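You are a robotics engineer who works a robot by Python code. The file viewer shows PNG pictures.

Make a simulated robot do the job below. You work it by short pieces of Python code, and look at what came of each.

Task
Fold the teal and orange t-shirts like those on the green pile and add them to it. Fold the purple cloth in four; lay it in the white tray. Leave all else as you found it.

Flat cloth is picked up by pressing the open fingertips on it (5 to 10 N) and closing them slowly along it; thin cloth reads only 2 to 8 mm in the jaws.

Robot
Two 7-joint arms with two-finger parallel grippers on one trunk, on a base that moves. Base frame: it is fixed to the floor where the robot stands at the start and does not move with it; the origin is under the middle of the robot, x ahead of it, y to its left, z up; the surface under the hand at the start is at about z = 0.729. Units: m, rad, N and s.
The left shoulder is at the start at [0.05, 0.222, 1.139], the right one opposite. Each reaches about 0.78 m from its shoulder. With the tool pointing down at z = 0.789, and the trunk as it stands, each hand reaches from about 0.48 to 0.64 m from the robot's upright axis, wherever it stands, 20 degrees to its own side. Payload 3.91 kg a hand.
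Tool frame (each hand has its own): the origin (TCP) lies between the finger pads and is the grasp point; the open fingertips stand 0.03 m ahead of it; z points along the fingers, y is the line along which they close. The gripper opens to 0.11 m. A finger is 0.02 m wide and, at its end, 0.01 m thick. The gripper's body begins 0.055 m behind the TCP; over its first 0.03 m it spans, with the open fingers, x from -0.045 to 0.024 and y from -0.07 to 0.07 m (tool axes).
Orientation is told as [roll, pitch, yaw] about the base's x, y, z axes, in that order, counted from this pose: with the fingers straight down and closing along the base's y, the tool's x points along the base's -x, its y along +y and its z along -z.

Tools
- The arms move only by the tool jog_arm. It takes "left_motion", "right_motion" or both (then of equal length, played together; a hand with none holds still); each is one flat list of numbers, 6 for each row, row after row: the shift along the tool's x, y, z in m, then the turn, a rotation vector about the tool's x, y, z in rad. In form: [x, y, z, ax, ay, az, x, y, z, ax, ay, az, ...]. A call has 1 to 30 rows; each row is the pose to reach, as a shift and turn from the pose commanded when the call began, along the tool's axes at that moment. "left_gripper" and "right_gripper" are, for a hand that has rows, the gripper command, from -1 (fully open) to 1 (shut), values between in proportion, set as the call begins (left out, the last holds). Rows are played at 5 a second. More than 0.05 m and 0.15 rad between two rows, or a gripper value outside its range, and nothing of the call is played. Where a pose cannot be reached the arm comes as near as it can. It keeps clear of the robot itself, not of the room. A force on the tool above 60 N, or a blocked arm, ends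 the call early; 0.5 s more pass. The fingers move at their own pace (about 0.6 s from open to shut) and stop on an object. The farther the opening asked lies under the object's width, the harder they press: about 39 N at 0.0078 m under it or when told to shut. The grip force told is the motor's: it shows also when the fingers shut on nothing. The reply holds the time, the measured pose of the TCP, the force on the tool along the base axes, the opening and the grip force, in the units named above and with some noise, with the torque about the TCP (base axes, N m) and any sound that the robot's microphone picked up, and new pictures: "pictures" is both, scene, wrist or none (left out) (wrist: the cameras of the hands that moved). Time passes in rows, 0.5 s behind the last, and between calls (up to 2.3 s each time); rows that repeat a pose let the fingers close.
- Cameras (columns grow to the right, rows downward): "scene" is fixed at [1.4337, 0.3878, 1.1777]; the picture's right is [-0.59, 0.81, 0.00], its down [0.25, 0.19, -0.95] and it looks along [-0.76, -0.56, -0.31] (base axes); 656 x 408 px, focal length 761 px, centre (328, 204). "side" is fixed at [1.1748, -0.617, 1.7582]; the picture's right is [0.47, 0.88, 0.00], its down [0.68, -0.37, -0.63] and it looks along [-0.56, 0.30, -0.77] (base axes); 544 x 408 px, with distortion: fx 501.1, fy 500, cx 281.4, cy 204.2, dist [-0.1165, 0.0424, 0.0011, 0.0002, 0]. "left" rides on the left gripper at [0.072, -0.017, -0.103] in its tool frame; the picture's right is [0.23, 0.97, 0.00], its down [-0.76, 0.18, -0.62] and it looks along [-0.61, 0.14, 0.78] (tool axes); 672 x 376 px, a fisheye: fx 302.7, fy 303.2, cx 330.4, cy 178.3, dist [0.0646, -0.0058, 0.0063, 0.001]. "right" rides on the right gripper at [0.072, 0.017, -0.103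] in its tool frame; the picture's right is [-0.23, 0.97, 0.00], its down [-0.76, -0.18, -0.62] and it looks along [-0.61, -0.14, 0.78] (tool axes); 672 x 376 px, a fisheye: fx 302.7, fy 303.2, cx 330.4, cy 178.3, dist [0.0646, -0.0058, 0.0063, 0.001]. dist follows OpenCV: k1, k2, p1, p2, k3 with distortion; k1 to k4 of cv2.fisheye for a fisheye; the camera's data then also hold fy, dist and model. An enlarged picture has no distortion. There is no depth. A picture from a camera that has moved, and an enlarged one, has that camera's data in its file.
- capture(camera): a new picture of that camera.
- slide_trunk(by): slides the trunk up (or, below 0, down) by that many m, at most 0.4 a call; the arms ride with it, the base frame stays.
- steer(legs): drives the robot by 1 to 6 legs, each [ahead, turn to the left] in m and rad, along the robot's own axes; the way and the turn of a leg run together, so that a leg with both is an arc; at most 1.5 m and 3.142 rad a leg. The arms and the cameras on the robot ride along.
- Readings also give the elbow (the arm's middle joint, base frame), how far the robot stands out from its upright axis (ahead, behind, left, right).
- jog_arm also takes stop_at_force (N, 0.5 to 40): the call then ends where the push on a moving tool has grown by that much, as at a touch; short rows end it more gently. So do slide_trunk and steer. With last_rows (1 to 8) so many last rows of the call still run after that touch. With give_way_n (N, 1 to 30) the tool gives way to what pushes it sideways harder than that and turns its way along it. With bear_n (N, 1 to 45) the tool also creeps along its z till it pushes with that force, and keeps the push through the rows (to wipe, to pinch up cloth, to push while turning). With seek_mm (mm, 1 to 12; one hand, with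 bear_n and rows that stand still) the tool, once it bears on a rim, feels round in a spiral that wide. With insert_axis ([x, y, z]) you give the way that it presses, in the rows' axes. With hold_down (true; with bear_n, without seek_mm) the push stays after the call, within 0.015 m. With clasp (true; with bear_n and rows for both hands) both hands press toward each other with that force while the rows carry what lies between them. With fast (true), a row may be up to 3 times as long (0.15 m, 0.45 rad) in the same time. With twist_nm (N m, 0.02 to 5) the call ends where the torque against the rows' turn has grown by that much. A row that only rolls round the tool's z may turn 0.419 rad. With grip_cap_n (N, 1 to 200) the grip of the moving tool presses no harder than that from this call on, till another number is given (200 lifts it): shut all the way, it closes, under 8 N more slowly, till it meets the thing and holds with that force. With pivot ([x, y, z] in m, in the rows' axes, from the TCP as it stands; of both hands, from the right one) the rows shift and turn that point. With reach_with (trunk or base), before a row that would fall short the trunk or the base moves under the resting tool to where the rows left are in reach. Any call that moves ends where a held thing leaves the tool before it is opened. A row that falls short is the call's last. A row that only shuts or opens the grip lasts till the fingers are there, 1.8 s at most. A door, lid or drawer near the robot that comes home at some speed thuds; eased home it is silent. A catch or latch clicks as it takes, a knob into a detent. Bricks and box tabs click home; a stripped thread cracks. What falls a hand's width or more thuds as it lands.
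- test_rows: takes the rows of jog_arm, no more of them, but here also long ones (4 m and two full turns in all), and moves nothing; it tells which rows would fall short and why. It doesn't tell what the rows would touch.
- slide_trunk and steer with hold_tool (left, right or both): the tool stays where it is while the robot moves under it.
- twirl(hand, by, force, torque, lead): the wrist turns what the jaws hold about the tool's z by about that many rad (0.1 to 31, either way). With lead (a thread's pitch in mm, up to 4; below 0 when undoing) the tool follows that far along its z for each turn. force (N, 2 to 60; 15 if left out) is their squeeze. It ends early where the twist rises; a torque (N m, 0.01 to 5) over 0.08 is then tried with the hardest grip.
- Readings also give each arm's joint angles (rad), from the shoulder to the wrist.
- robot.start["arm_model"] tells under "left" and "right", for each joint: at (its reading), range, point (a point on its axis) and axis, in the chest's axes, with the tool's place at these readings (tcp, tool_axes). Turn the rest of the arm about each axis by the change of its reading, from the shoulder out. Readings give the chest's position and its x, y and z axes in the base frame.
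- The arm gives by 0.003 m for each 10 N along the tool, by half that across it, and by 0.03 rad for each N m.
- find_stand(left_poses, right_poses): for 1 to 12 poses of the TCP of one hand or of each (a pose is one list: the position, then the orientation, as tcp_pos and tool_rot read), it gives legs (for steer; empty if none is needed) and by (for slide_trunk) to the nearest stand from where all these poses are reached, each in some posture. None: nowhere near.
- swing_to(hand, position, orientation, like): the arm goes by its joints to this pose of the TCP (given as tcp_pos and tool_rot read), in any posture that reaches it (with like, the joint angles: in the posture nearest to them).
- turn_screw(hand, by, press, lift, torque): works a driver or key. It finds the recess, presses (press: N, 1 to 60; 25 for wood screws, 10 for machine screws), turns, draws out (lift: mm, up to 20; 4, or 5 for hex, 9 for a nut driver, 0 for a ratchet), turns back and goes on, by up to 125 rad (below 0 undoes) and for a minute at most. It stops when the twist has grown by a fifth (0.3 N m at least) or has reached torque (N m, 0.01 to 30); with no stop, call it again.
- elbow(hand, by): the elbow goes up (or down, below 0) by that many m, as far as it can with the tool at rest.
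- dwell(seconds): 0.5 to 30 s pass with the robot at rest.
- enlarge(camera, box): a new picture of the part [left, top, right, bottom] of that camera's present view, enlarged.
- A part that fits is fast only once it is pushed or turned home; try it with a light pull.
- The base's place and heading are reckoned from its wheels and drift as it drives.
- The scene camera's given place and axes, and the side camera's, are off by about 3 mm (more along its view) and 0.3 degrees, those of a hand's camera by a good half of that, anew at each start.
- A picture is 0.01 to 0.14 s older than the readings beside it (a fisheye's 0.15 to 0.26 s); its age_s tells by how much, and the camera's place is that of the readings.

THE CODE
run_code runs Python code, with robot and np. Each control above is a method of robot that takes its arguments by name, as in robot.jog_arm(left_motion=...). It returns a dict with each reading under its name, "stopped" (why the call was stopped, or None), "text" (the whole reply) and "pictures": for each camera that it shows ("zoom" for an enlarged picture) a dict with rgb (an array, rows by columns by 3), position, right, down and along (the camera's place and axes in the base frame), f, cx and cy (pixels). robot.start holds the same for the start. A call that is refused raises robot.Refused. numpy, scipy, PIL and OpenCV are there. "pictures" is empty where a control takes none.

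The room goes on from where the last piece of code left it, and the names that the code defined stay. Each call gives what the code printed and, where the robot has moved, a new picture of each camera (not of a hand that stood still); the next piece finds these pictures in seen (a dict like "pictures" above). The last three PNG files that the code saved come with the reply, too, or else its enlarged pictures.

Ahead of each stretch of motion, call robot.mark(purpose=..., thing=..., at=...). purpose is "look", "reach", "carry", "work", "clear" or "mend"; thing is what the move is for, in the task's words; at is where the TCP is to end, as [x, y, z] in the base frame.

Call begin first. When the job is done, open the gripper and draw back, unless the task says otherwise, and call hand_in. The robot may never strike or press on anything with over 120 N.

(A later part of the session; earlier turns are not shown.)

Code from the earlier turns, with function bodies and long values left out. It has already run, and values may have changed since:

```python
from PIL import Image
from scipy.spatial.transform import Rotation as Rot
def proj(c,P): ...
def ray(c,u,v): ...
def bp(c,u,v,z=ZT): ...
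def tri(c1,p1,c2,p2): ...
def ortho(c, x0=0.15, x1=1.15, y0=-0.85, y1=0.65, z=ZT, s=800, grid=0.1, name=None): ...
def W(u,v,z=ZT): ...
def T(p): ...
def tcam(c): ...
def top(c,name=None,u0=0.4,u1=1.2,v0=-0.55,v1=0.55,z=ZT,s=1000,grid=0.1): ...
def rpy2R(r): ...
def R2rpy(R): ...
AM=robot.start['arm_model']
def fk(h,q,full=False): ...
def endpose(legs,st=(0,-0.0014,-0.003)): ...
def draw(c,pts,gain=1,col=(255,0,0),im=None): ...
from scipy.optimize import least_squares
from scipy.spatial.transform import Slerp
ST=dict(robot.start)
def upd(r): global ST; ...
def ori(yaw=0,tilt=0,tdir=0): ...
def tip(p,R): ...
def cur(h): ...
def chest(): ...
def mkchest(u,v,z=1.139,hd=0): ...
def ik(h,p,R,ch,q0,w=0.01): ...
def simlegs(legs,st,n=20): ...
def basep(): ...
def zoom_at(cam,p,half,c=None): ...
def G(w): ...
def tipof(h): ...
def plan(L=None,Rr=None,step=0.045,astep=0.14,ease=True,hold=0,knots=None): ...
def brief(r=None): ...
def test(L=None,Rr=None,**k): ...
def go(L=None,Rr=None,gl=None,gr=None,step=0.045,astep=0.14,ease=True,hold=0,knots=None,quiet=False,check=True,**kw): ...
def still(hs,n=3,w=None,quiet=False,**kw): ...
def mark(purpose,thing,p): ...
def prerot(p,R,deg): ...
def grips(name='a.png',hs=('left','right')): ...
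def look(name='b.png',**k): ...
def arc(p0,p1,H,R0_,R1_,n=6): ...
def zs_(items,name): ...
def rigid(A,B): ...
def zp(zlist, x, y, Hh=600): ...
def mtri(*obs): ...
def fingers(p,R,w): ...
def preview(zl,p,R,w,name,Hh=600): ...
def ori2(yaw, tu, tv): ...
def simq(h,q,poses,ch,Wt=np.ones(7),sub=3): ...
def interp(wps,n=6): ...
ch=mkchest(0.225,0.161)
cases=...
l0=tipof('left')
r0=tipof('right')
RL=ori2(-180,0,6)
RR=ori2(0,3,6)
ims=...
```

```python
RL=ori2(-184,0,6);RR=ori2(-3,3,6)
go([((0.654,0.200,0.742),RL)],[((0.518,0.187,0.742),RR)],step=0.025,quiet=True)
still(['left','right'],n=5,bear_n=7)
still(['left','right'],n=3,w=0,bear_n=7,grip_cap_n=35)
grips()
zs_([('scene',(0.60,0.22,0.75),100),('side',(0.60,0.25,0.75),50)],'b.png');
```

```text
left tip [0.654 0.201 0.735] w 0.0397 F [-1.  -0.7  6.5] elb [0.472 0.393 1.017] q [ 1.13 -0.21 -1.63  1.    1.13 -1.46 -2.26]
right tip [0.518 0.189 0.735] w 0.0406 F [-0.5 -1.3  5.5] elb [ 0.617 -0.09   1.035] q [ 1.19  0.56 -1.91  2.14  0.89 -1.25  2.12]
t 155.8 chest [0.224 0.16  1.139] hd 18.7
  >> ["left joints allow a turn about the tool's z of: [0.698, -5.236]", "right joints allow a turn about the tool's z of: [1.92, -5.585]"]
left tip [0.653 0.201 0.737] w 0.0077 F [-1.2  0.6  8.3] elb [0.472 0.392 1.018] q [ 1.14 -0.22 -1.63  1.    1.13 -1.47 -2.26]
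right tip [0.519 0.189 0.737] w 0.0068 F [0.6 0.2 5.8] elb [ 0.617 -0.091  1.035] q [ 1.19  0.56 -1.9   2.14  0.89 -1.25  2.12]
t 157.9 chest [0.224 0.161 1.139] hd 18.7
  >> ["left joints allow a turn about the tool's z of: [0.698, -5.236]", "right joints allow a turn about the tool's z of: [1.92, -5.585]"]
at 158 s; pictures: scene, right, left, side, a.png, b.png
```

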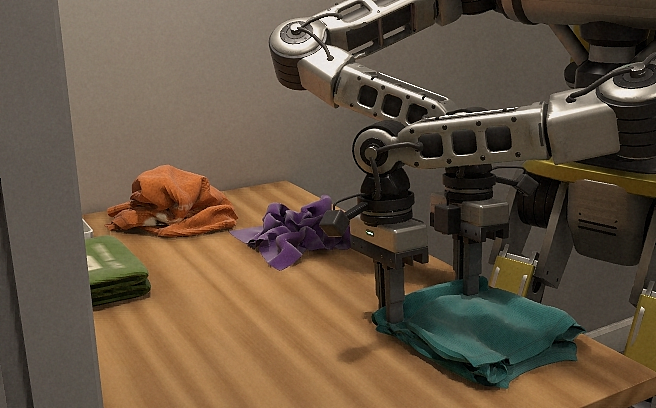

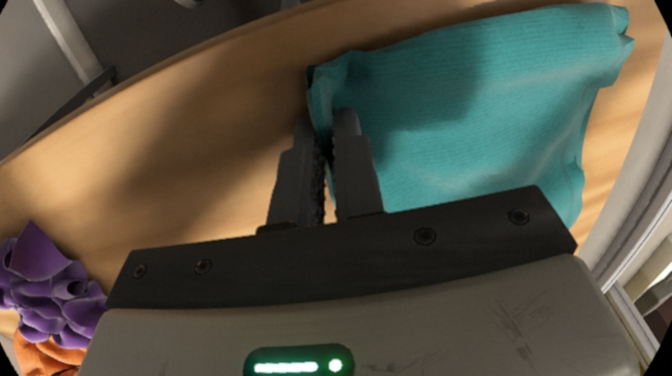

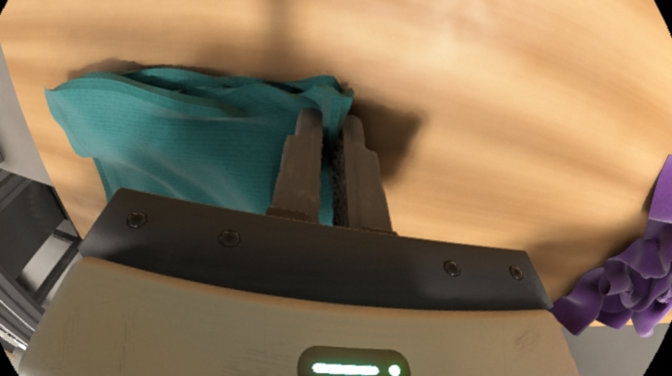

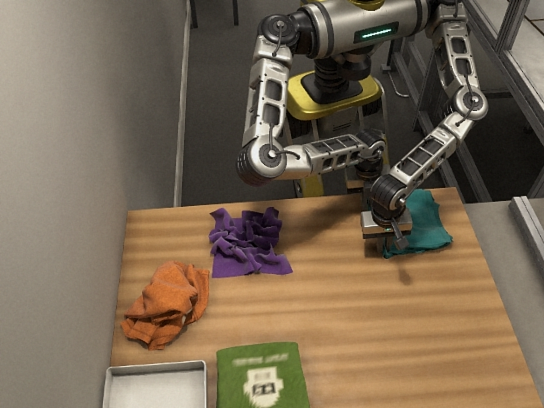

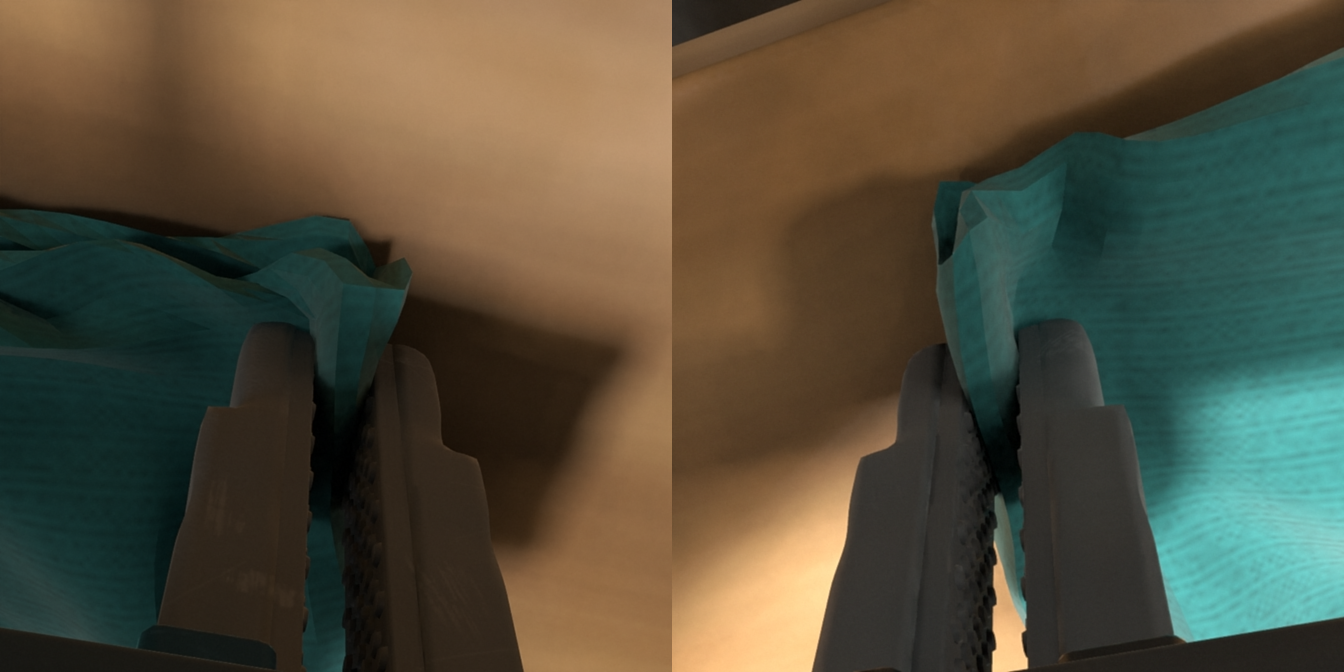

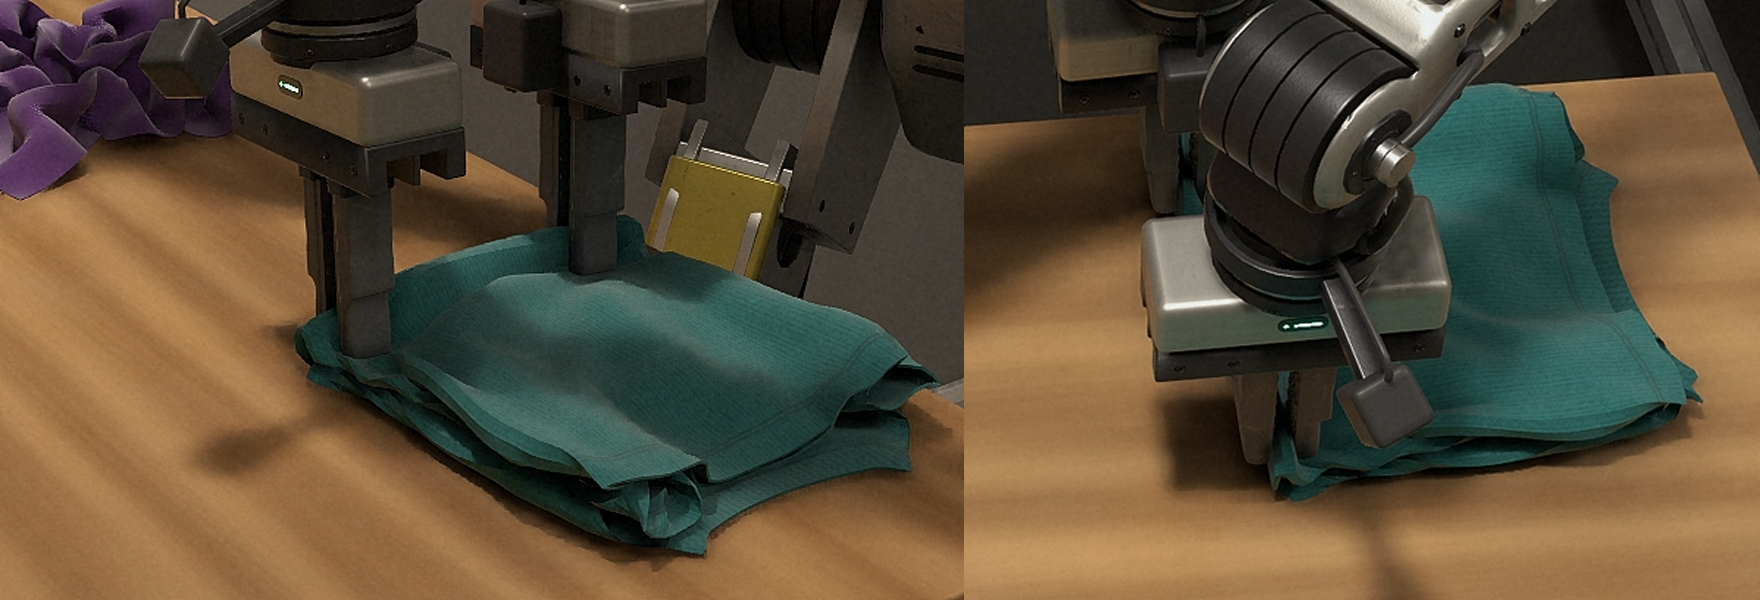

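```python
def pair(mid,psi,tilt,half,toe=0,splay=0):
    a=np.radians(psi); n=np.array([-np.sin(a),np.cos(a),0]); f=np.array([np.cos(a),np.sin(a),0]); mid=np.array(mid,float)
    Z=lambda d:Rot.from_euler('z',d,degrees=True).as_matrix()
    Sx=lambda d:Rot.from_rotvec(f*np.radians(d)).as_matrix()
    return (mid+half*n,Z(-toe)@Sx(-splay)@ori(psi-90,tilt,psi)),(mid-half*n,Z(toe)@Sx(splay)@ori(psi+90,tilt,psi))
def inch(x,y,z,ch=None):
    cp,cR=ch or chest(); p=cp+cR@np.array([x,y,0]); return np.array([p[0],p[1],z])
def unz(P): return [p[0] for p in P],[p[1] for p in P]
def sim(L,Rr,ch=None,q=None,start=None,show=True,n=4):
    ch=ch or chest(); res={}
    for h,w in (('left',L),('right',Rr)):
        if not w: continue
        q0=q[h] if q else ST[h+'_joint angles']
        P,Rt=fk(h,q0); R=ch[1]@Rt; s=(ch[0]+ch[1]@P+0.03*R[:,2],R)
        ww=[s]
        for p,R in w: ww.append((p,ww[-1][1] if R is None else R))
        o=simq(h,q0,interp(ww,n),ch); res[h]=o[-1][0]
        if show:
            E=np.array([x[1] for x in o])
            print(h,'elbow v %.3f..%.3f zmin %.3f'%(E[:,1].min(),E[:,1].max(),E[:,2].min()),'err %.4f %.3f'%(max(x[2] for x in o),max(x[3] for x in o)),'end q',o[-1][0].round(2),'elb',o[-1][1])
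    return res
def swivel(h,q,dz):
    P,Rt,pts,ax=fk(h,q,True); z0=pts[3][2]; q=np.array(q,float); rg=np.array(AM[h]['range'])
    for it in range(400):
        P1,R1,pts,ax=fk(h,q,True); J=np.vstack([np.cross(ax,P1-pts).T,ax.T]); nv=np.linalg.svd(J)[2][-1]
        g=(fk(h,q+1e-3*nv,True)[2][3][2]-pts[3][2])/1e-3; need=z0+dz-pts[3][2]
        if abs(need)<0.002 or abs(g)<0.005: break
        qn=q+0.015*nv*np.sign(g*need)+np.linalg.pinv(J)@np.r_[P-P1,Rot.from_matrix(Rt@R1.T).as_rotvec()]
        if (qn<rg[:,0]).any() or (qn>rg[:,1]).any(): break
        q=qn
    return q
hd=np.degrees(basep()[2]);HF=0.069
lift=[pair((0.587,0.21,0.80),-93,0,HF),pair((0.60,0.24,0.90),-85,0,HF),pair((0.64,0.25,0.97),-50,10,HF,0,3),pair((0.71,0.265,1.0),-10,30,HF,4,2),pair(inch(0.57,-0.062,1.02),hd,52,HF,8)]
L,Rr=unz(lift); q1=sim(L,Rr); test(L,Rr)
for dz in (0,-0.08,-0.14,-0.2):
    q2=dict(q1);q2['right']=swivel('right',q1['right'],dz)
    for B in [mkchest(0.305,-0.058,1.139),mkchest(0.305,-0.058,1.069)]:
        print('dz',dz,B[0],'carry elbow',B[0]+fk('right',q2['right'],True)[2][3])
        lay=[pair((1.085,-0.122,0.99),0,80,HF,9),pair((1.085,-0.122,0.95),0,78,HF,9),pair((1.0,-0.122,0.86),0,70,HF,9),pair((0.915,-0.122,0.785),0,62,HF,9)]
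        sim(*unz(lay),ch=B,q=q2)
```

```text
left elbow v 0.404..0.564 zmin 1.023 err 0.0000 0.000 end q [ 1.31  0.32 -1.22  1.79  0.53 -1.52 -0.44] elb [0.44  0.55  1.072]
right elbow v -0.143..-0.033 zmin 1.043 err 0.0000 0.000 end q [ 1.76  0.77 -1.74  1.98  0.81 -1.11 -0.26] elb [ 0.617 -0.143  1.179]
{'left': 21, 'right': 21} every row is in reach
dz 0 [ 0.305 -0.058  1.139] carry elbow [ 0.579 -0.473  1.179]
left elbow v 0.139..0.237 zmin 0.948 err 0.0001 0.000 end q [ 0.85  0.25 -1.38  1.35 -0.19 -0.93 -0.17] elb [0.577 0.219 0.948]
right elbow v -0.461..-0.366 zmin 1.013 err 0.0001 0.000 end q [ 1.06  0.62 -1.7   1.54 -0.15 -0.79  0.12] elb [ 0.576 -0.436  1.013]
dz 0 [ 0.305 -0.058  1.069] carry elbow [ 0.579 -0.473  1.109]
left elbow v 0.157..0.236 zmin 0.906 err 0.0001 0.000 end q [ 0.96  0.31 -1.36  1.53 -0.03 -1.07 -0.27] elb [0.594 0.235 0.906]
right elbow v -0.461..-0.381 zmin 0.985 err 0.0001 0.000 end q [ 1.23  0.69 -1.72  1.71  0.05 -0.87  0.02] elb [ 0.582 -0.454  0.985]
dz -0.08 [ 0.305 -0.058  1.139] carry elbow [ 0.582 -0.469  1.1  ]
left elbow v 0.139..0.237 zmin 0.948 err 0.0001 0.000 end q [ 0.85  0.25 -1.38  1.35 -0.19 -0.93 -0.17] elb [0.577 0.219 0.948]
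right elbow v -0.459..-0.360 zmin 0.960 err 0.0001 0.000 end q [ 0.78  0.6  -1.29  1.54 -0.14 -0.76 -0.22] elb [ 0.539 -0.432  0.96 ]
dz -0.08 [ 0.305 -0.058  1.069] carry elbow [ 0.582 -0.469  1.03 ]
left elbow v 0.157..0.236 zmin 0.906 err 0.0001 0.000 end q [ 0.96  0.31 -1.36  1.53 -0.03 -1.07 -0.27] elb [0.594 0.235 0.906]
right elbow v -0.458..-0.376 zmin 0.925 err 0.0001 0.000 end q [ 0.92  0.68 -1.31  1.71  0.05 -0.89 -0.3 ] elb [ 0.552 -0.451  0.925]
dz -0.14 [ 0.305 -0.058  1.139] carry elbow [ 0.581 -0.448  1.04 ]
left elbow v 0.139..0.237 zmin 0.948 err 0.0001 0.000 end q [ 0.85  0.25 -1.38  1.35 -0.19 -0.93 -0.17] elb [0.577 0.219 0.948]
right elbow v -0.439..-0.346 zmin 0.921 err 0.0001 0.000 end q [ 0.57  0.52 -0.97  1.54 -0.13 -0.73 -0.51] elb [ 0.509 -0.412  0.921]
dz -0.14 [ 0.305 -0.058  1.069] carry elbow [ 0.581 -0.448  0.97 ]
left elbow v 0.157..0.236 zmin 0.906 err 0.0001 0.000 end q [ 0.96  0.31 -1.36  1.53 -0.03 -1.07 -0.27] elb [0.594 0.235 0.906]
right elbow v -0.437..-0.361 zmin 0.878 err 0.0001 0.000 end q [ 0.69  0.59 -0.99  1.71  0.04 -0.89 -0.57] elb [ 0.527 -0.433  0.878]
dz -0.2 [ 0.305 -0.058  1.139] carry elbow [ 0.575 -0.404  0.98 ]
left elbow v 0.139..0.237 zmin 0.948 err 0.0001 0.000 end q [ 0.85  0.25 -1.38  1.35 -0.19 -0.93 -0.17] elb [0.577 0.219 0.948]
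right elbow v -0.398..-0.325 zmin 0.886 err 0.0001 0.000 end q [ 0.4   0.37 -0.67  1.54 -0.1  -0.7  -0.84] elb [ 0.48  -0.377  0.886]
dz -0.2 [ 0.305 -0.058  1.069] carry elbow [ 0.575 -0.404  0.91 ]
left elbow v 0.157..0.236 zmin 0.906 err 0.0001 0.000 end q [ 0.96  0.31 -1.36  1.53 -0.03 -1.07 -0.27] elb [0.594 0.235 0.906]
right elbow v -0.396..-0.336 zmin 0.835 err 0.0001 0.000 end q [ 0.49  0.44 -0.69  1.71  0.03 -0.9  -0.87] elb [ 0.499 -0.395  0.835]
at 158 s; pictures: scene, side
```

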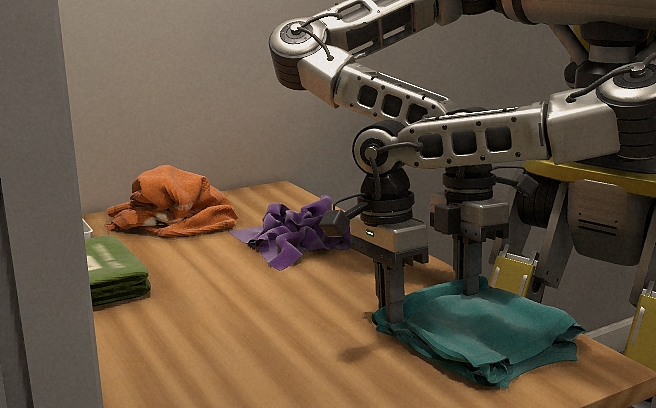

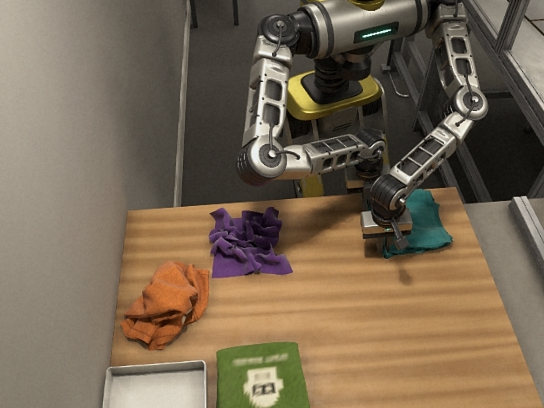

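```python
lift[-1]=pair(inch(0.61,-0.062,1.02),hd,66,HF,8)
L,Rr=unz(lift); q1=sim(L,Rr); test(L,Rr)
for dz in (-0.2,-0.24,-0.27,-0.3):
    q2=dict(q1);q2['right']=swivel('right',q1['right'],dz)
    for B in [mkchest(0.305,-0.058,1.139)]:
        print('dz',dz,B[0],q2['right'].round(2),'carry elbow',B[0]+fk('right',q2['right'],True)[2][3])
        lay=[pair((1.085,-0.122,0.99),0,80,HF,9),pair((1.085,-0.122,0.95),0,78,HF,9),pair((1.0,-0.122,0.86),0,70,HF,9),pair((0.915,-0.122,0.785),0,62,HF,9),pair((0.87,-0.122,0.81),0,62,HF,9)]
        sim(*unz(lay),ch=B,q=q2)
```

```text
left elbow v 0.404..0.567 zmin 1.023 err 0.0000 0.000 end q [ 1.21  0.33 -1.25  1.74  0.21 -1.33 -0.4 ] elb [0.431 0.55  1.045]
right elbow v -0.137..-0.033 zmin 1.043 err 0.0000 0.000 end q [ 1.7   0.75 -1.83  1.92  0.41 -0.99 -0.04] elb [ 0.621 -0.137  1.165]
{'left': 22, 'right': 22} every row is in reach
dz -0.2 [ 0.305 -0.058  1.139] [ 0.81  0.5  -0.7   1.92  0.23 -1.25 -0.86] carry elbow [ 0.559 -0.411  0.965]
left elbow v 0.138..0.241 zmin 0.941 err 0.0001 0.000 end q [ 0.8   0.33 -1.37  1.6  -0.2  -1.1  -0.21] elb [0.565 0.241 0.941]
right elbow v -0.404..-0.328 zmin 0.887 err 0.0001 0.000 end q [ 0.33  0.47 -0.7   1.79 -0.12 -0.84 -0.77] elb [ 0.456 -0.404  0.887]
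dz -0.24 [ 0.305 -0.058  1.139] [ 0.67  0.31 -0.47  1.92  0.14 -1.3  -1.11] carry elbow [ 0.547 -0.361  0.925]
left elbow v 0.138..0.241 zmin 0.941 err 0.0001 0.000 end q [ 0.8   0.33 -1.37  1.6  -0.2  -1.1  -0.21] elb [0.565 0.241 0.941]
right elbow v -0.358..-0.307 zmin 0.861 err 0.0001 0.000 end q [ 0.2   0.3  -0.47  1.79 -0.09 -0.82 -1.07] elb [ 0.43  -0.358  0.861]
dz -0.27 [ 0.305 -0.058  1.139] [ 0.55 -0.03 -0.19  1.92 -0.01 -1.32 -1.49] carry elbow [ 0.528 -0.266  0.896]
left elbow v 0.138..0.241 zmin 0.941 err 0.0001 0.000 end q [ 0.8   0.33 -1.37  1.6  -0.2  -1.1  -0.21] elb [0.565 0.241 0.941]
right elbow v -0.275..-0.268 zmin 0.845 err 0.0001 0.000 end q [ 0.1  -0.   -0.19  1.79 -0.03 -0.8  -1.52] elb [ 0.403 -0.275  0.845]
dz -0.3 [ 0.305 -0.058  1.139] [ 0.55 -0.07 -0.16  1.92 -0.02 -1.32 -1.52] carry elbow [ 0.526 -0.256  0.896]
left elbow v 0.138..0.241 zmin 0.941 err 0.0001 0.000 end q [ 0.8   0.33 -1.37  1.6  -0.2  -1.1  -0.21] elb [0.565 0.241 0.941]
right elbow v -0.267..-0.259 zmin 0.845 err 0.0001 0.000 end q [ 0.09 -0.03 -0.16  1.79 -0.02 -0.8  -1.57] elb [ 0.402 -0.267  0.845]
at 158 s; pictures: scene, side
```

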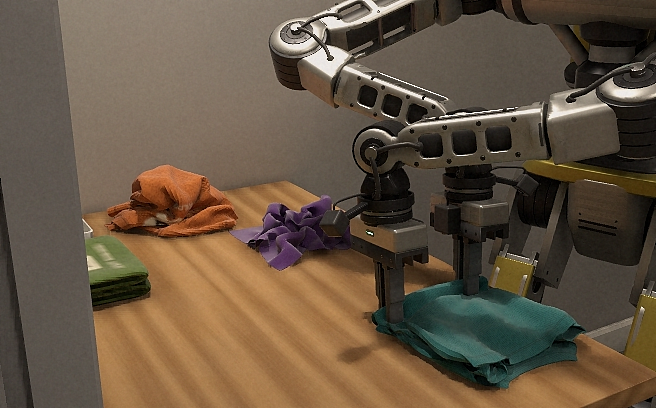

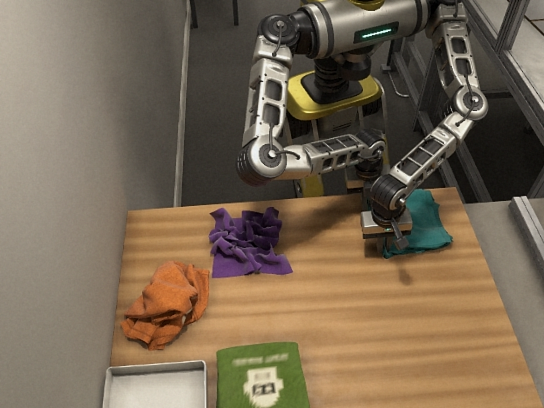

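```python
mark('carry','teal t-shirt',(0.915,-0.122,0.785))
go(L,Rr,step=0.035,astep=0.12)
m=(tipof('left')+tipof('right'))/2
zs_([('scene',m+[0,0,-0.09],110),('side',m+[0,0,-0.09],70)],'a.png');
```

```text
left tip [0.8   0.365 1.016] w 0.0065 F [ 1.3  1.1 -0.4] elb [0.43  0.55  1.041] q [ 1.2   0.33 -1.24  1.74  0.2  -1.32 -0.4 ]
right tip [0.844 0.236 1.015] w 0.0062 F [-3.1 -0.7 -0.7] elb [ 0.623 -0.134  1.165] q [ 1.7   0.73 -1.85  1.92  0.41 -0.99 -0.04]
t 163.7 chest [0.225 0.161 1.139] hd 18.7
  >> ["left joints allow a turn about the tool's z of: [3.84, -3.142]", "right joints allow a turn about the tool's z of: [4.712, -3.665]"]
at 164 s; pictures: scene, right, left, side, a.png
```

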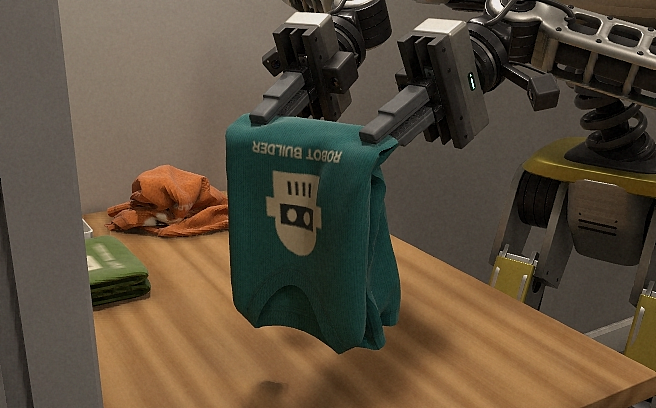

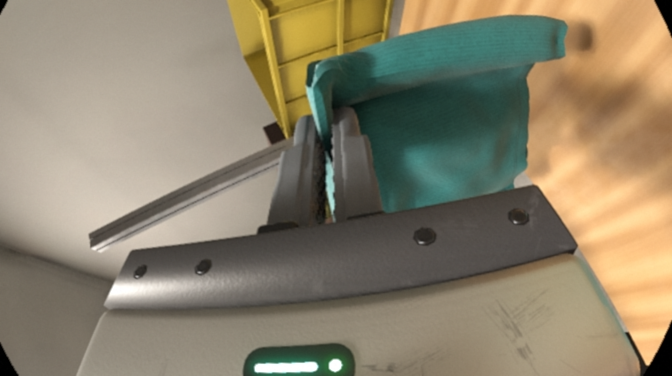

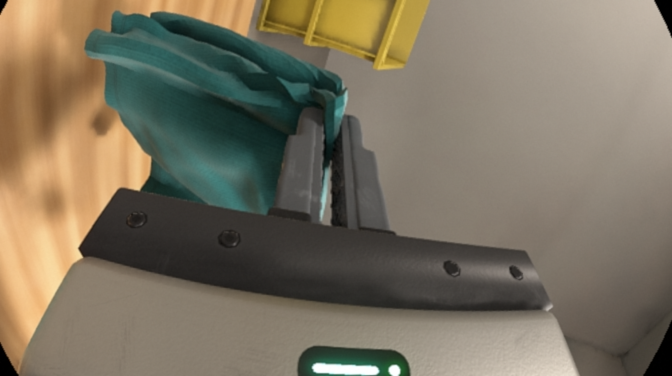

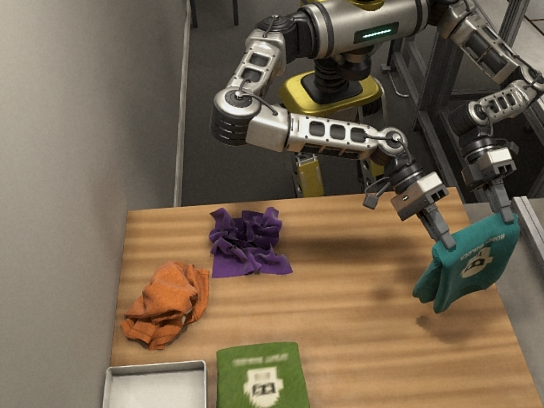

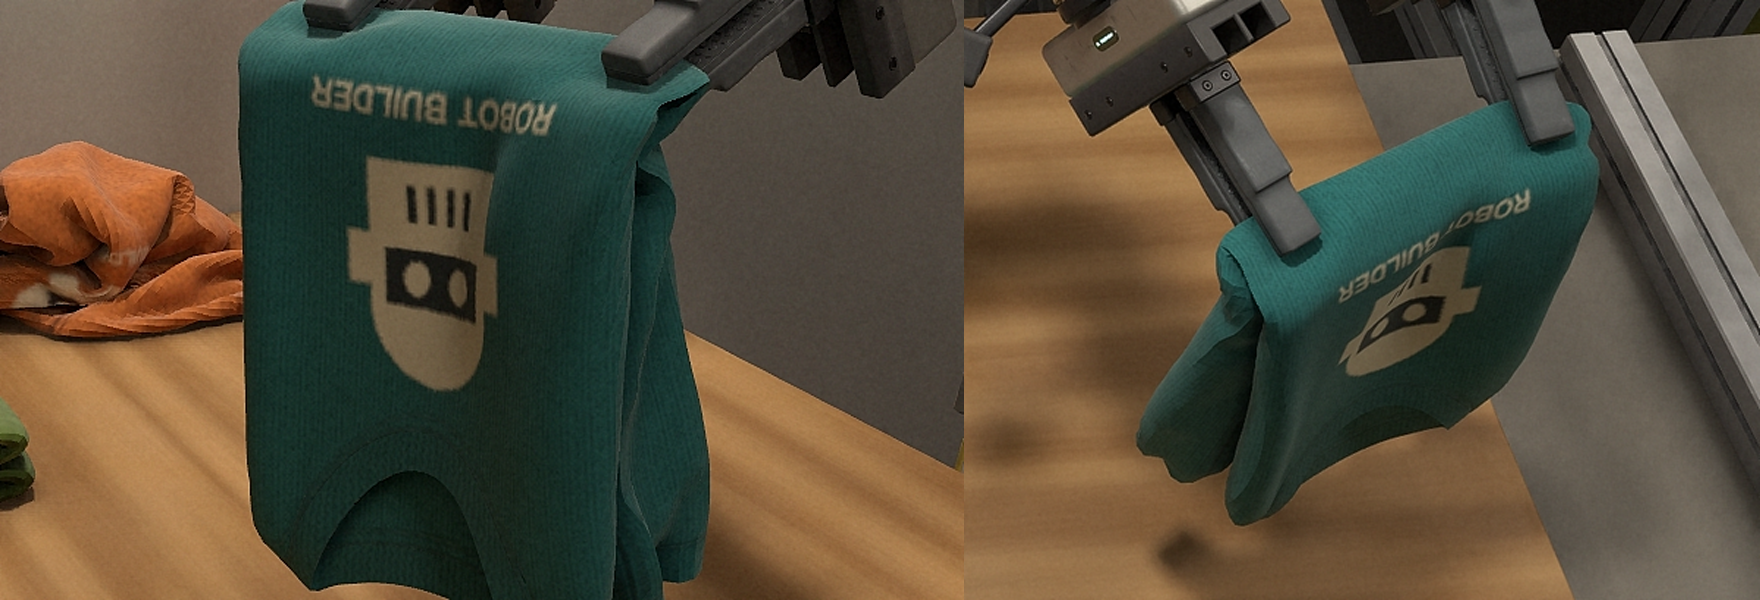

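```python
zz=zs_([('scene',m+[0,0,-0.13],125),('side',m+[0,0,-0.10],70)],'a.png')
r=upd(robot.elbow(hand='right',by=-0.258));brief(r)
b0=basep()
def f(z):
    d1,a1,d2=z; e=simlegs([(d1,a1),(d2,-b0[2]-a1)],b0)[-1]; return [10*(e[1]+0.056),d1-0.75*d2,0.2*(a1-0.72)]
z=least_squares(f,[-0.15,0.75,-0.2]).x
legs=[[z[0],z[1]],[z[2],-b0[2]-z[1]]];P=simlegs(legs,b0);print(legs,P[-1])
def sweep(P,pts):
    cp,cR=chest()
    for nme,p in pts.items():
        l=cR.T@(np.array(p)-cp); U=P[:,0]+l[0]*np.cos(P[:,2])-l[1]*np.sin(P[:,2]);V=P[:,1]+l[0]*np.sin(P[:,2])+l[1]*np.cos(P[:,2])
        i=V.argmax();j=V.argmin();print(nme,'vmax %.3f at u %.2f; vmin %.3f at u %.2f'%(V[i],U[i],V[j],U[j]),'z %.2f'%p[2])
sweep(P,{'Lelb':T(ST['left_elbow']),'Relb':T(ST['right_elbow']),'Ltip':tipof('left'),'Rtip':tipof('right')})
```

```text
left tip [0.8   0.364 1.016] w 0.0065 F [ 2.1  1.  -1.5] elb [0.43  0.55  1.041] q [ 1.2   0.33 -1.24  1.74  0.2  -1.32 -0.4 ]
right tip [0.844 0.235 1.015] w 0.0062 F [-1.7 -0.8 -1.2] elb [ 0.539 -0.028  0.914] q [ 0.63  0.22 -0.4   1.92  0.1  -1.31 -1.2 ]
t 168.4 chest [0.225 0.161 1.139] hd 18.7
[[np.float64(-0.17283794650670536), np.float64(0.72)], [np.float64(-0.23045059534227383), np.float64(-1.0471897402027128)]] [-0.101 -0.056  0.   ]
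Lelb vmax 0.564 at u 0.29; vmin 0.246 at u 0.22 z 1.04
Relb vmax 0.119 at u 0.45; vmin -0.336 at u 0.14 z 0.91
Ltip vmax 0.587 at u 0.39; vmin -0.048 at u 0.51 z 1.02
Rtip vmax 0.518 at u 0.51; vmin -0.185 at u 0.51 z 1.01
at 168 s; pictures: scene, side, a.png
```

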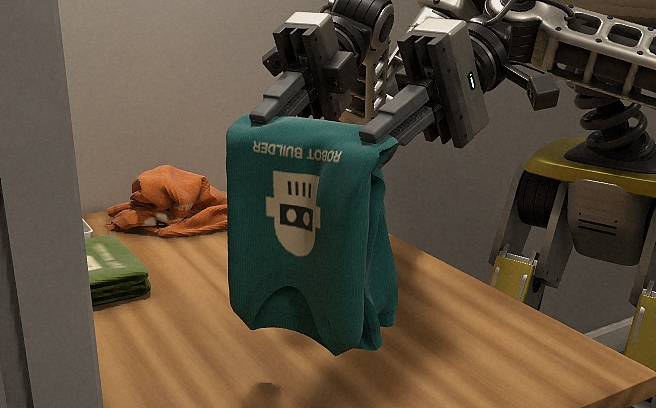

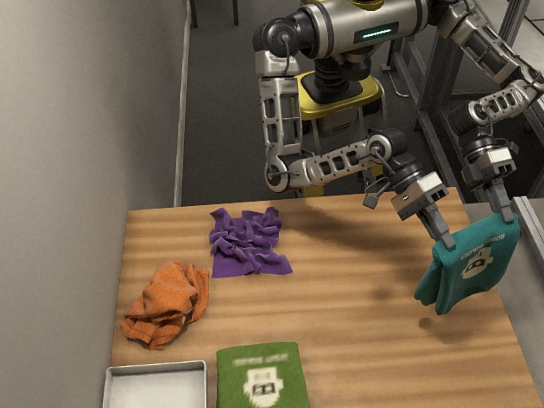

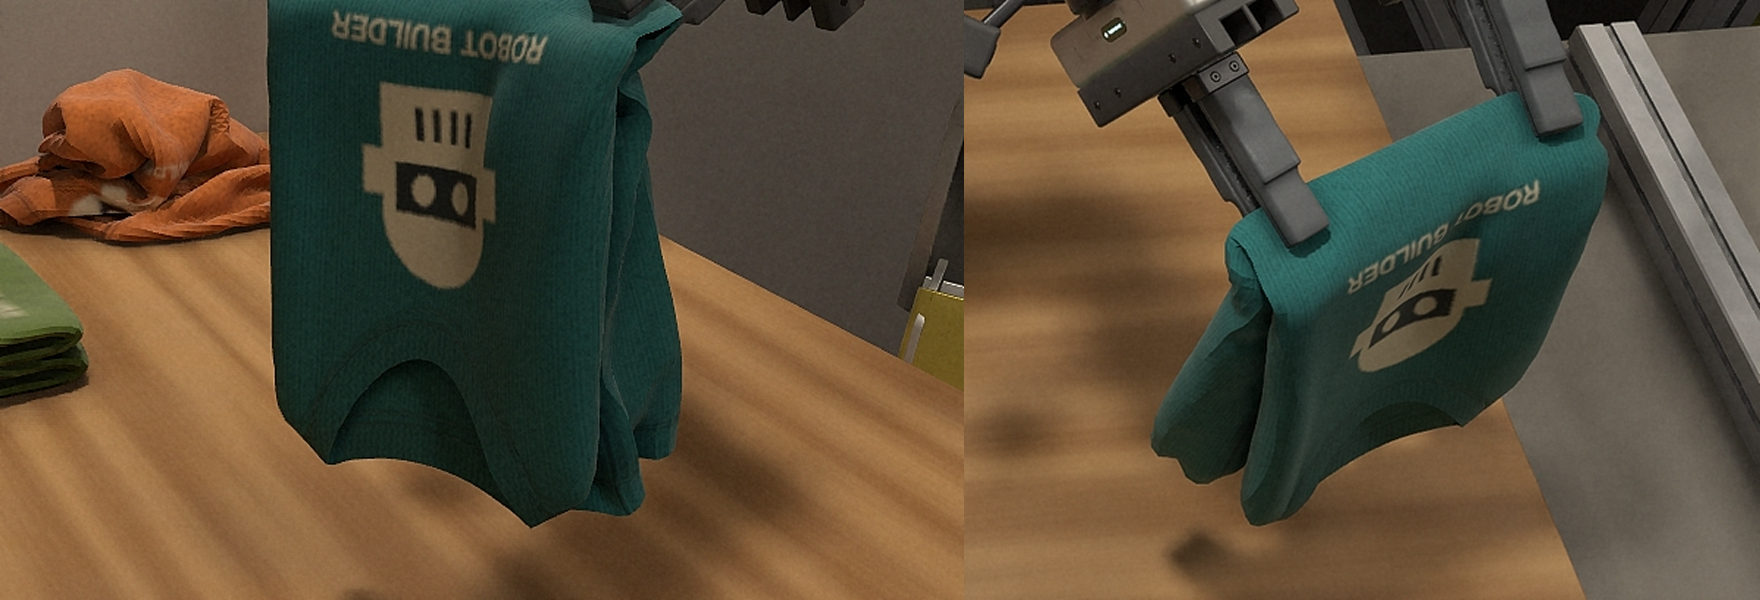

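```python
pc,e=mtri(zp(zz,532,526),zp(zz,1462,427));cp,cR=chest();print('collar tip rel',cR.T@(pc-m),e)
legs3=[[float(a),float(b)] for a,b in legs]+[[0.20,0.0]]
r=upd(robot.steer(legs=legs3));brief(r);print(basep())
c=robot.capture(camera='side')['pictures']['side']
zz=zs_([('side',(tipof('left')+tipof('right'))/2,50),('scene',(tipof('left')+tipof('right'))/2,70)],'a.png')
preview(zz,tipof('left'),cur('left')[1],0.0065,'b.png');preview(zz,tipof('right'),cur('right')[1],0.0065,'c.png')
```

```text
collar tip rel [ 0.046  0.063 -0.194] [0.0014, 0.0014]
left tip [ 0.717 -0.029  1.015] w 0.0065 F [ 1.5  0.2 -1.4] elb [0.419 0.258 1.04 ] q [ 1.2   0.33 -1.24  1.74  0.2  -1.32 -0.4 ]
right tip [ 0.72  -0.165  1.015] w 0.0062 F [-2.2 -2.  -0.4] elb [ 0.349 -0.327  0.914] q [ 0.63  0.22 -0.41  1.92  0.1  -1.3  -1.2 ]
t 177.2 chest [ 0.107 -0.051  1.139] hd 1.5
(np.float64(0.10731177344564359), np.float64(-0.052342270489069), np.float64(0.026189740202712808))
at 178 s; pictures: scene, right, left, side, a.png, b.png, c.png
```

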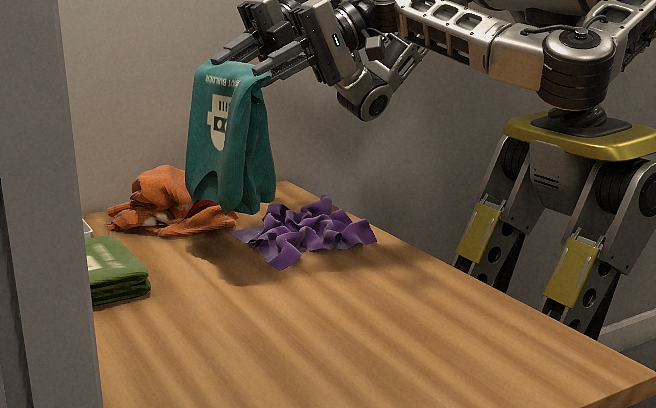

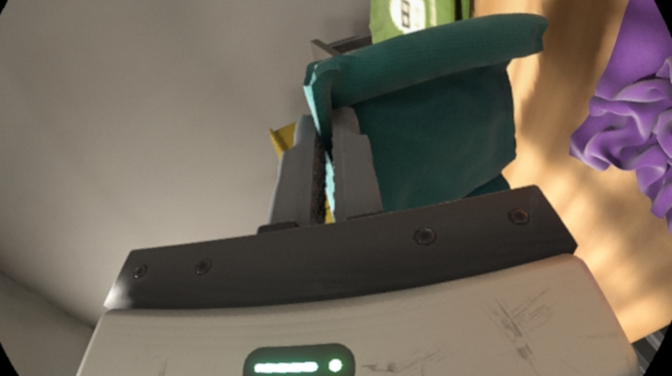

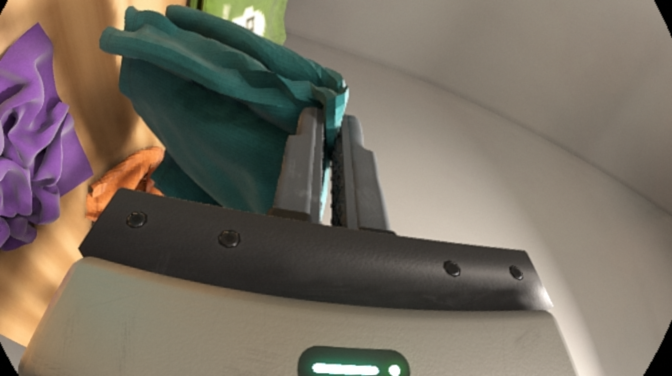

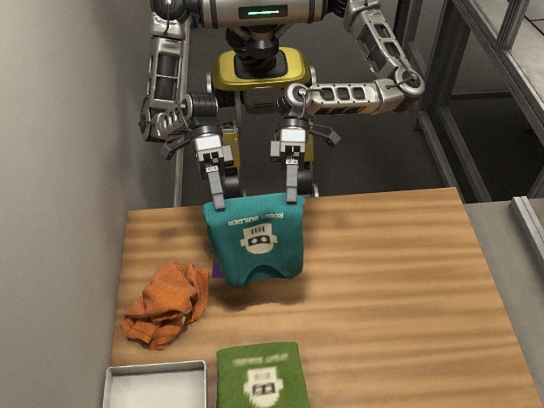

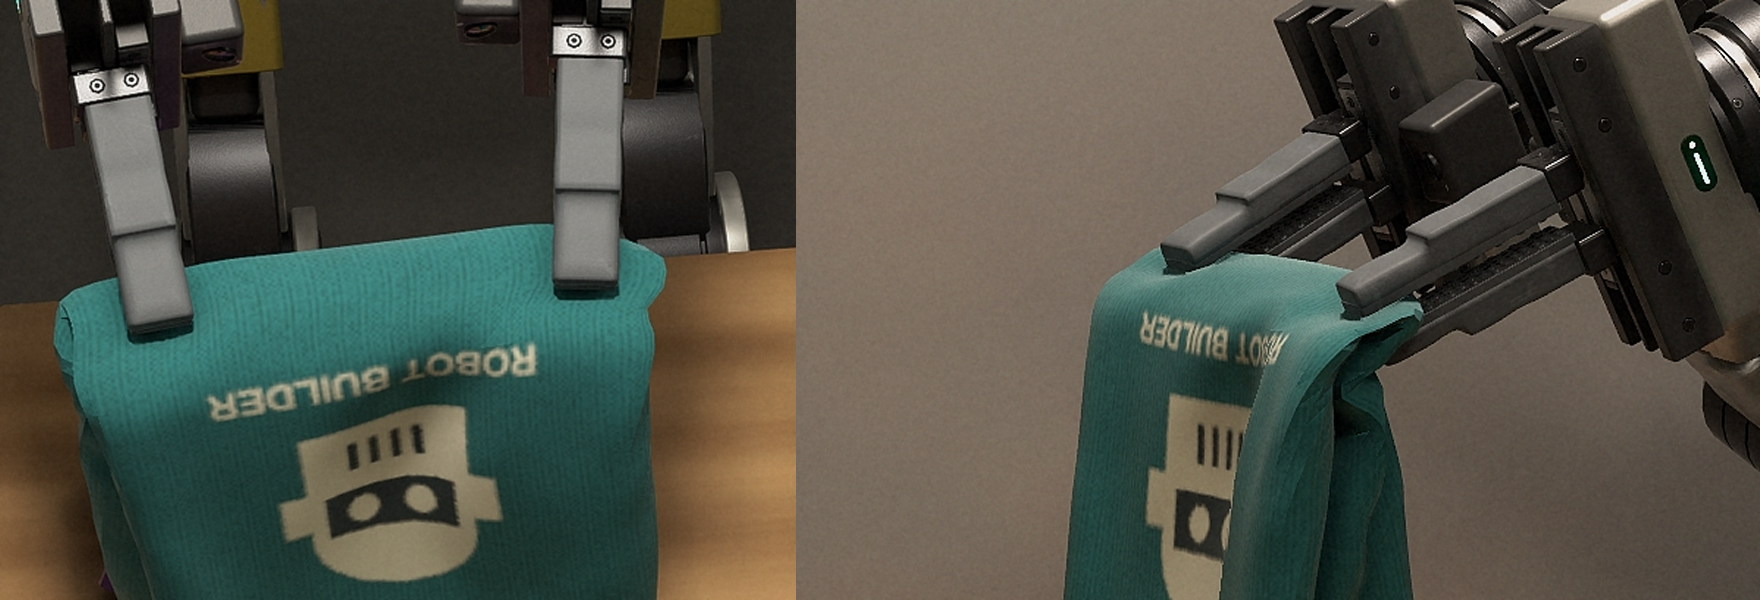

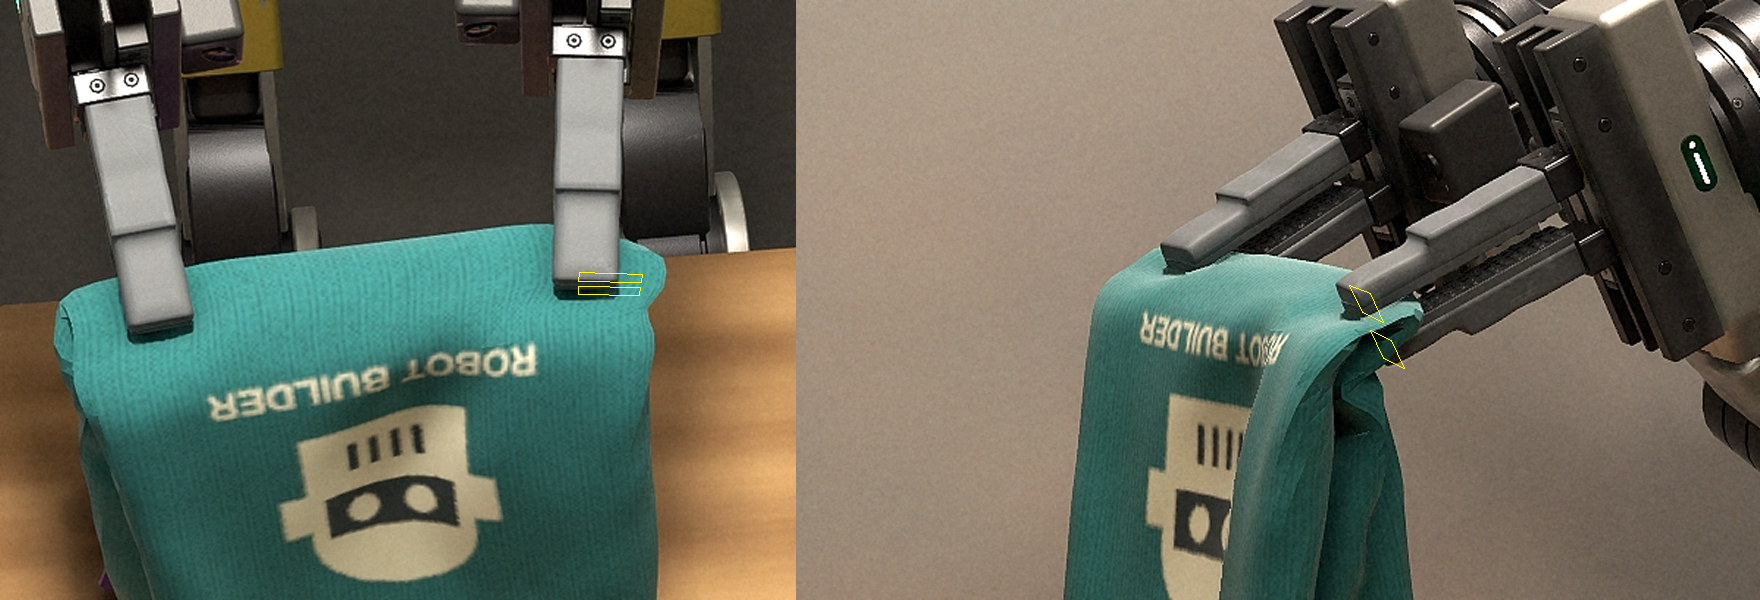

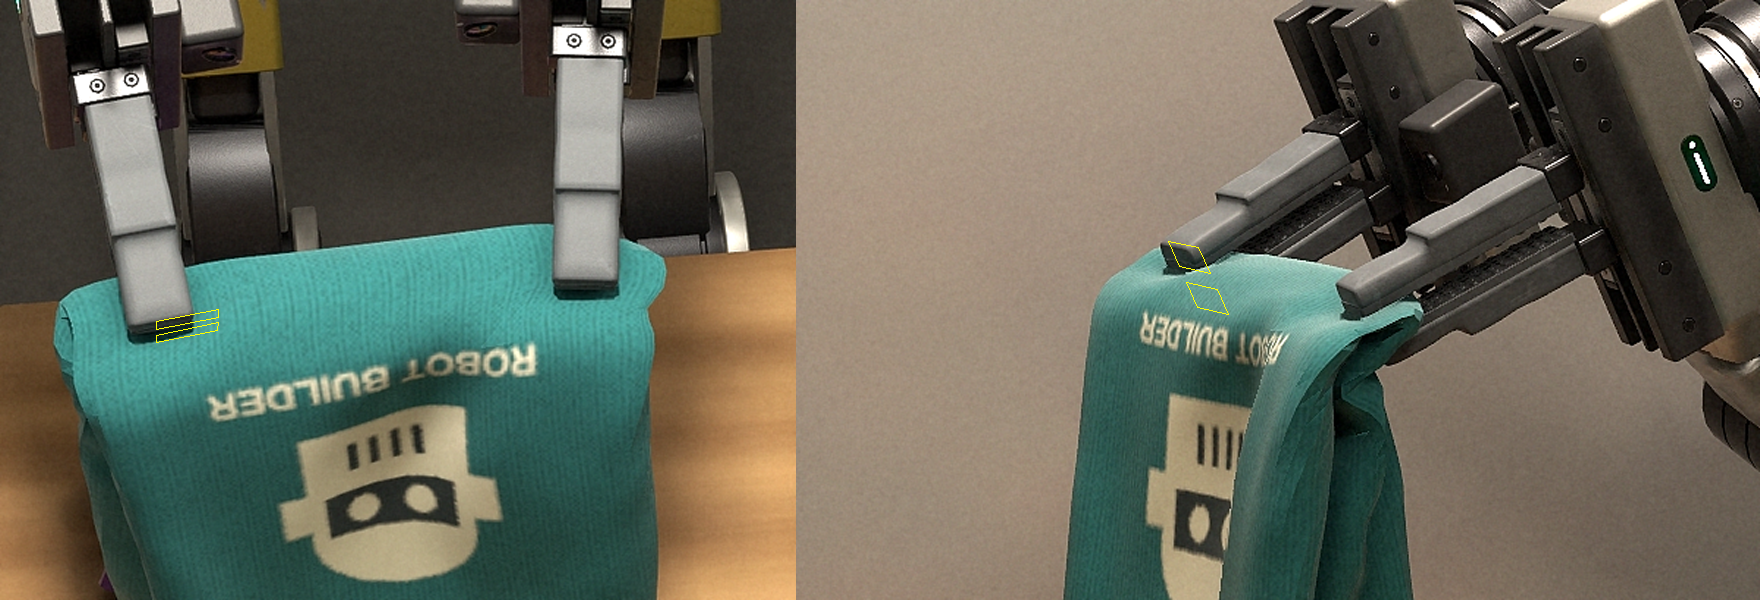

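```python
r=upd(robot.steer(legs=[[0.193,float(-basep()[2])]]));brief(r);print(basep())
VC=-0.114
hover=[pair((1.0,VC,1.015),0,74,HF,9),pair((1.09,VC,0.985),0,82,HF,10)]
L,Rr=unz(hover);q1=sim(L,Rr);test(L,Rr)
lay=[pair((1.085,VC,0.955),0,80,HF,10),pair((1.0,VC,0.868),0,72,HF,9),pair((0.94,VC,0.812),0,67,HF,8),pair((0.912,VC,0.787),0,65,HF,8)]
sim(*unz(lay),q=q1)
```

```text
left tip [ 0.909 -0.042  1.015] w 0.0065 F [ 1.1  0.2 -0.4] elb [0.619 0.252 1.04 ] q [ 1.2   0.33 -1.24  1.74  0.2  -1.32 -0.4 ]
right tip [ 0.909 -0.178  1.015] w 0.0062 F [-3.  -0.9 -0.4] elb [ 0.534 -0.33   0.914] q [ 0.63  0.22 -0.41  1.92  0.1  -1.3  -1.2 ]
t 181.0 chest [ 0.298 -0.049  1.139] hd -0.1
(np.float64(0.29598037846991965), np.float64(-0.04626300423451896), np.float64(-0.001810259797287217))
left elbow v 0.142..0.248 zmin 1.041 err 0.0000 0.000 end q [ 1.23 -0.04 -1.21  0.61 -0.33 -0.44 -0.12] elb [0.63  0.142 1.047]
right elbow v -0.328..-0.290 zmin 0.918 err 0.0001 0.000 end q [ 0.94  0.09 -0.42  0.91  0.11 -0.35 -1.29] elb [ 0.598 -0.29   0.978]
{'left': 6, 'right': 6} every row is in reach
left elbow v 0.139..0.221 zmin 0.937 err 0.0000 0.000 end q [ 0.8   0.23 -1.33  1.32 -0.3  -0.91 -0.15] elb [0.562 0.221 0.937]
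right elbow v -0.307..-0.290 zmin 0.859 err 0.0001 0.000 end q [ 0.26  0.14 -0.37  1.52 -0.12 -0.61 -1.19] elb [ 0.443 -0.307  0.859]
at 181 s; pictures: scene, right, left, side
```

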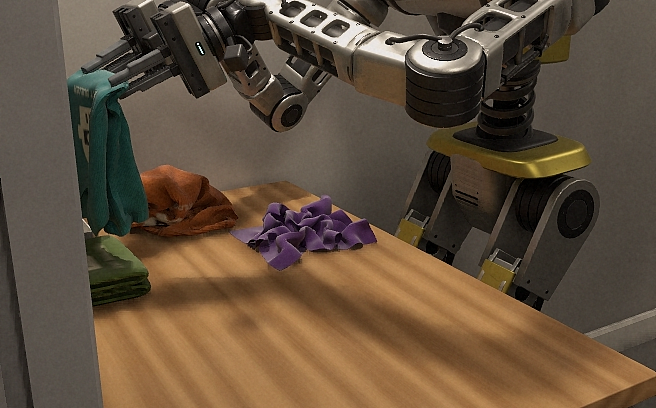

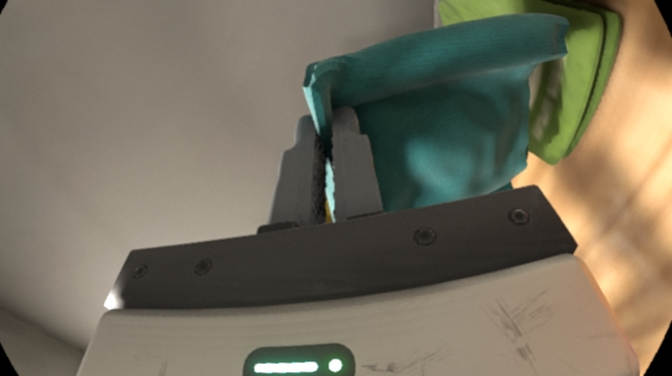

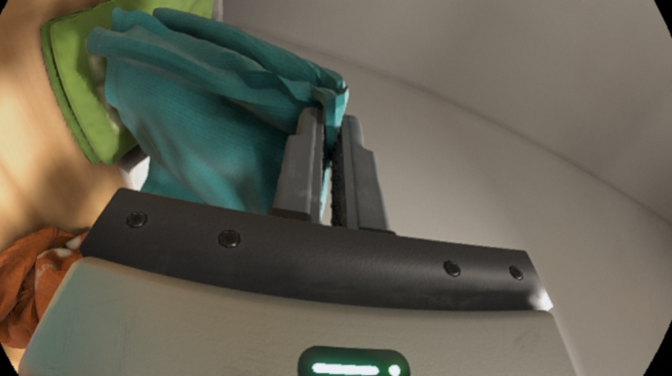

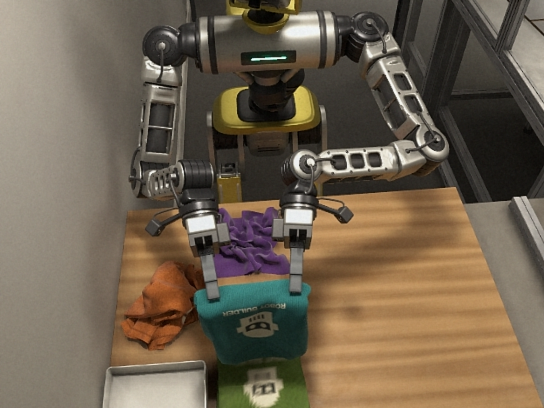

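```python
def topz(cam,box,**k):
    z=robot.enlarge(camera=cam,box=box)['pictures']['zoom']; return top(z,None,**k)
k=dict(u0=0.82,u1=1.2,v0=-0.3,v1=0.05,z=0.763,s=1900,grid=0.02)
Image.fromarray(np.hstack([topz('left',[0,0,260,200],**k),topz('right',[400,0,660,200],**k)])).save('a.png')
zz=zs_([('side',(tipof('left')+tipof('right'))/2,50)],'c.png')
preview(zz,tipof('left'),cur('left')[1],0.0065,'b.png')
```

```text
at 183 s; pictures: a.png, c.png, b.png
```

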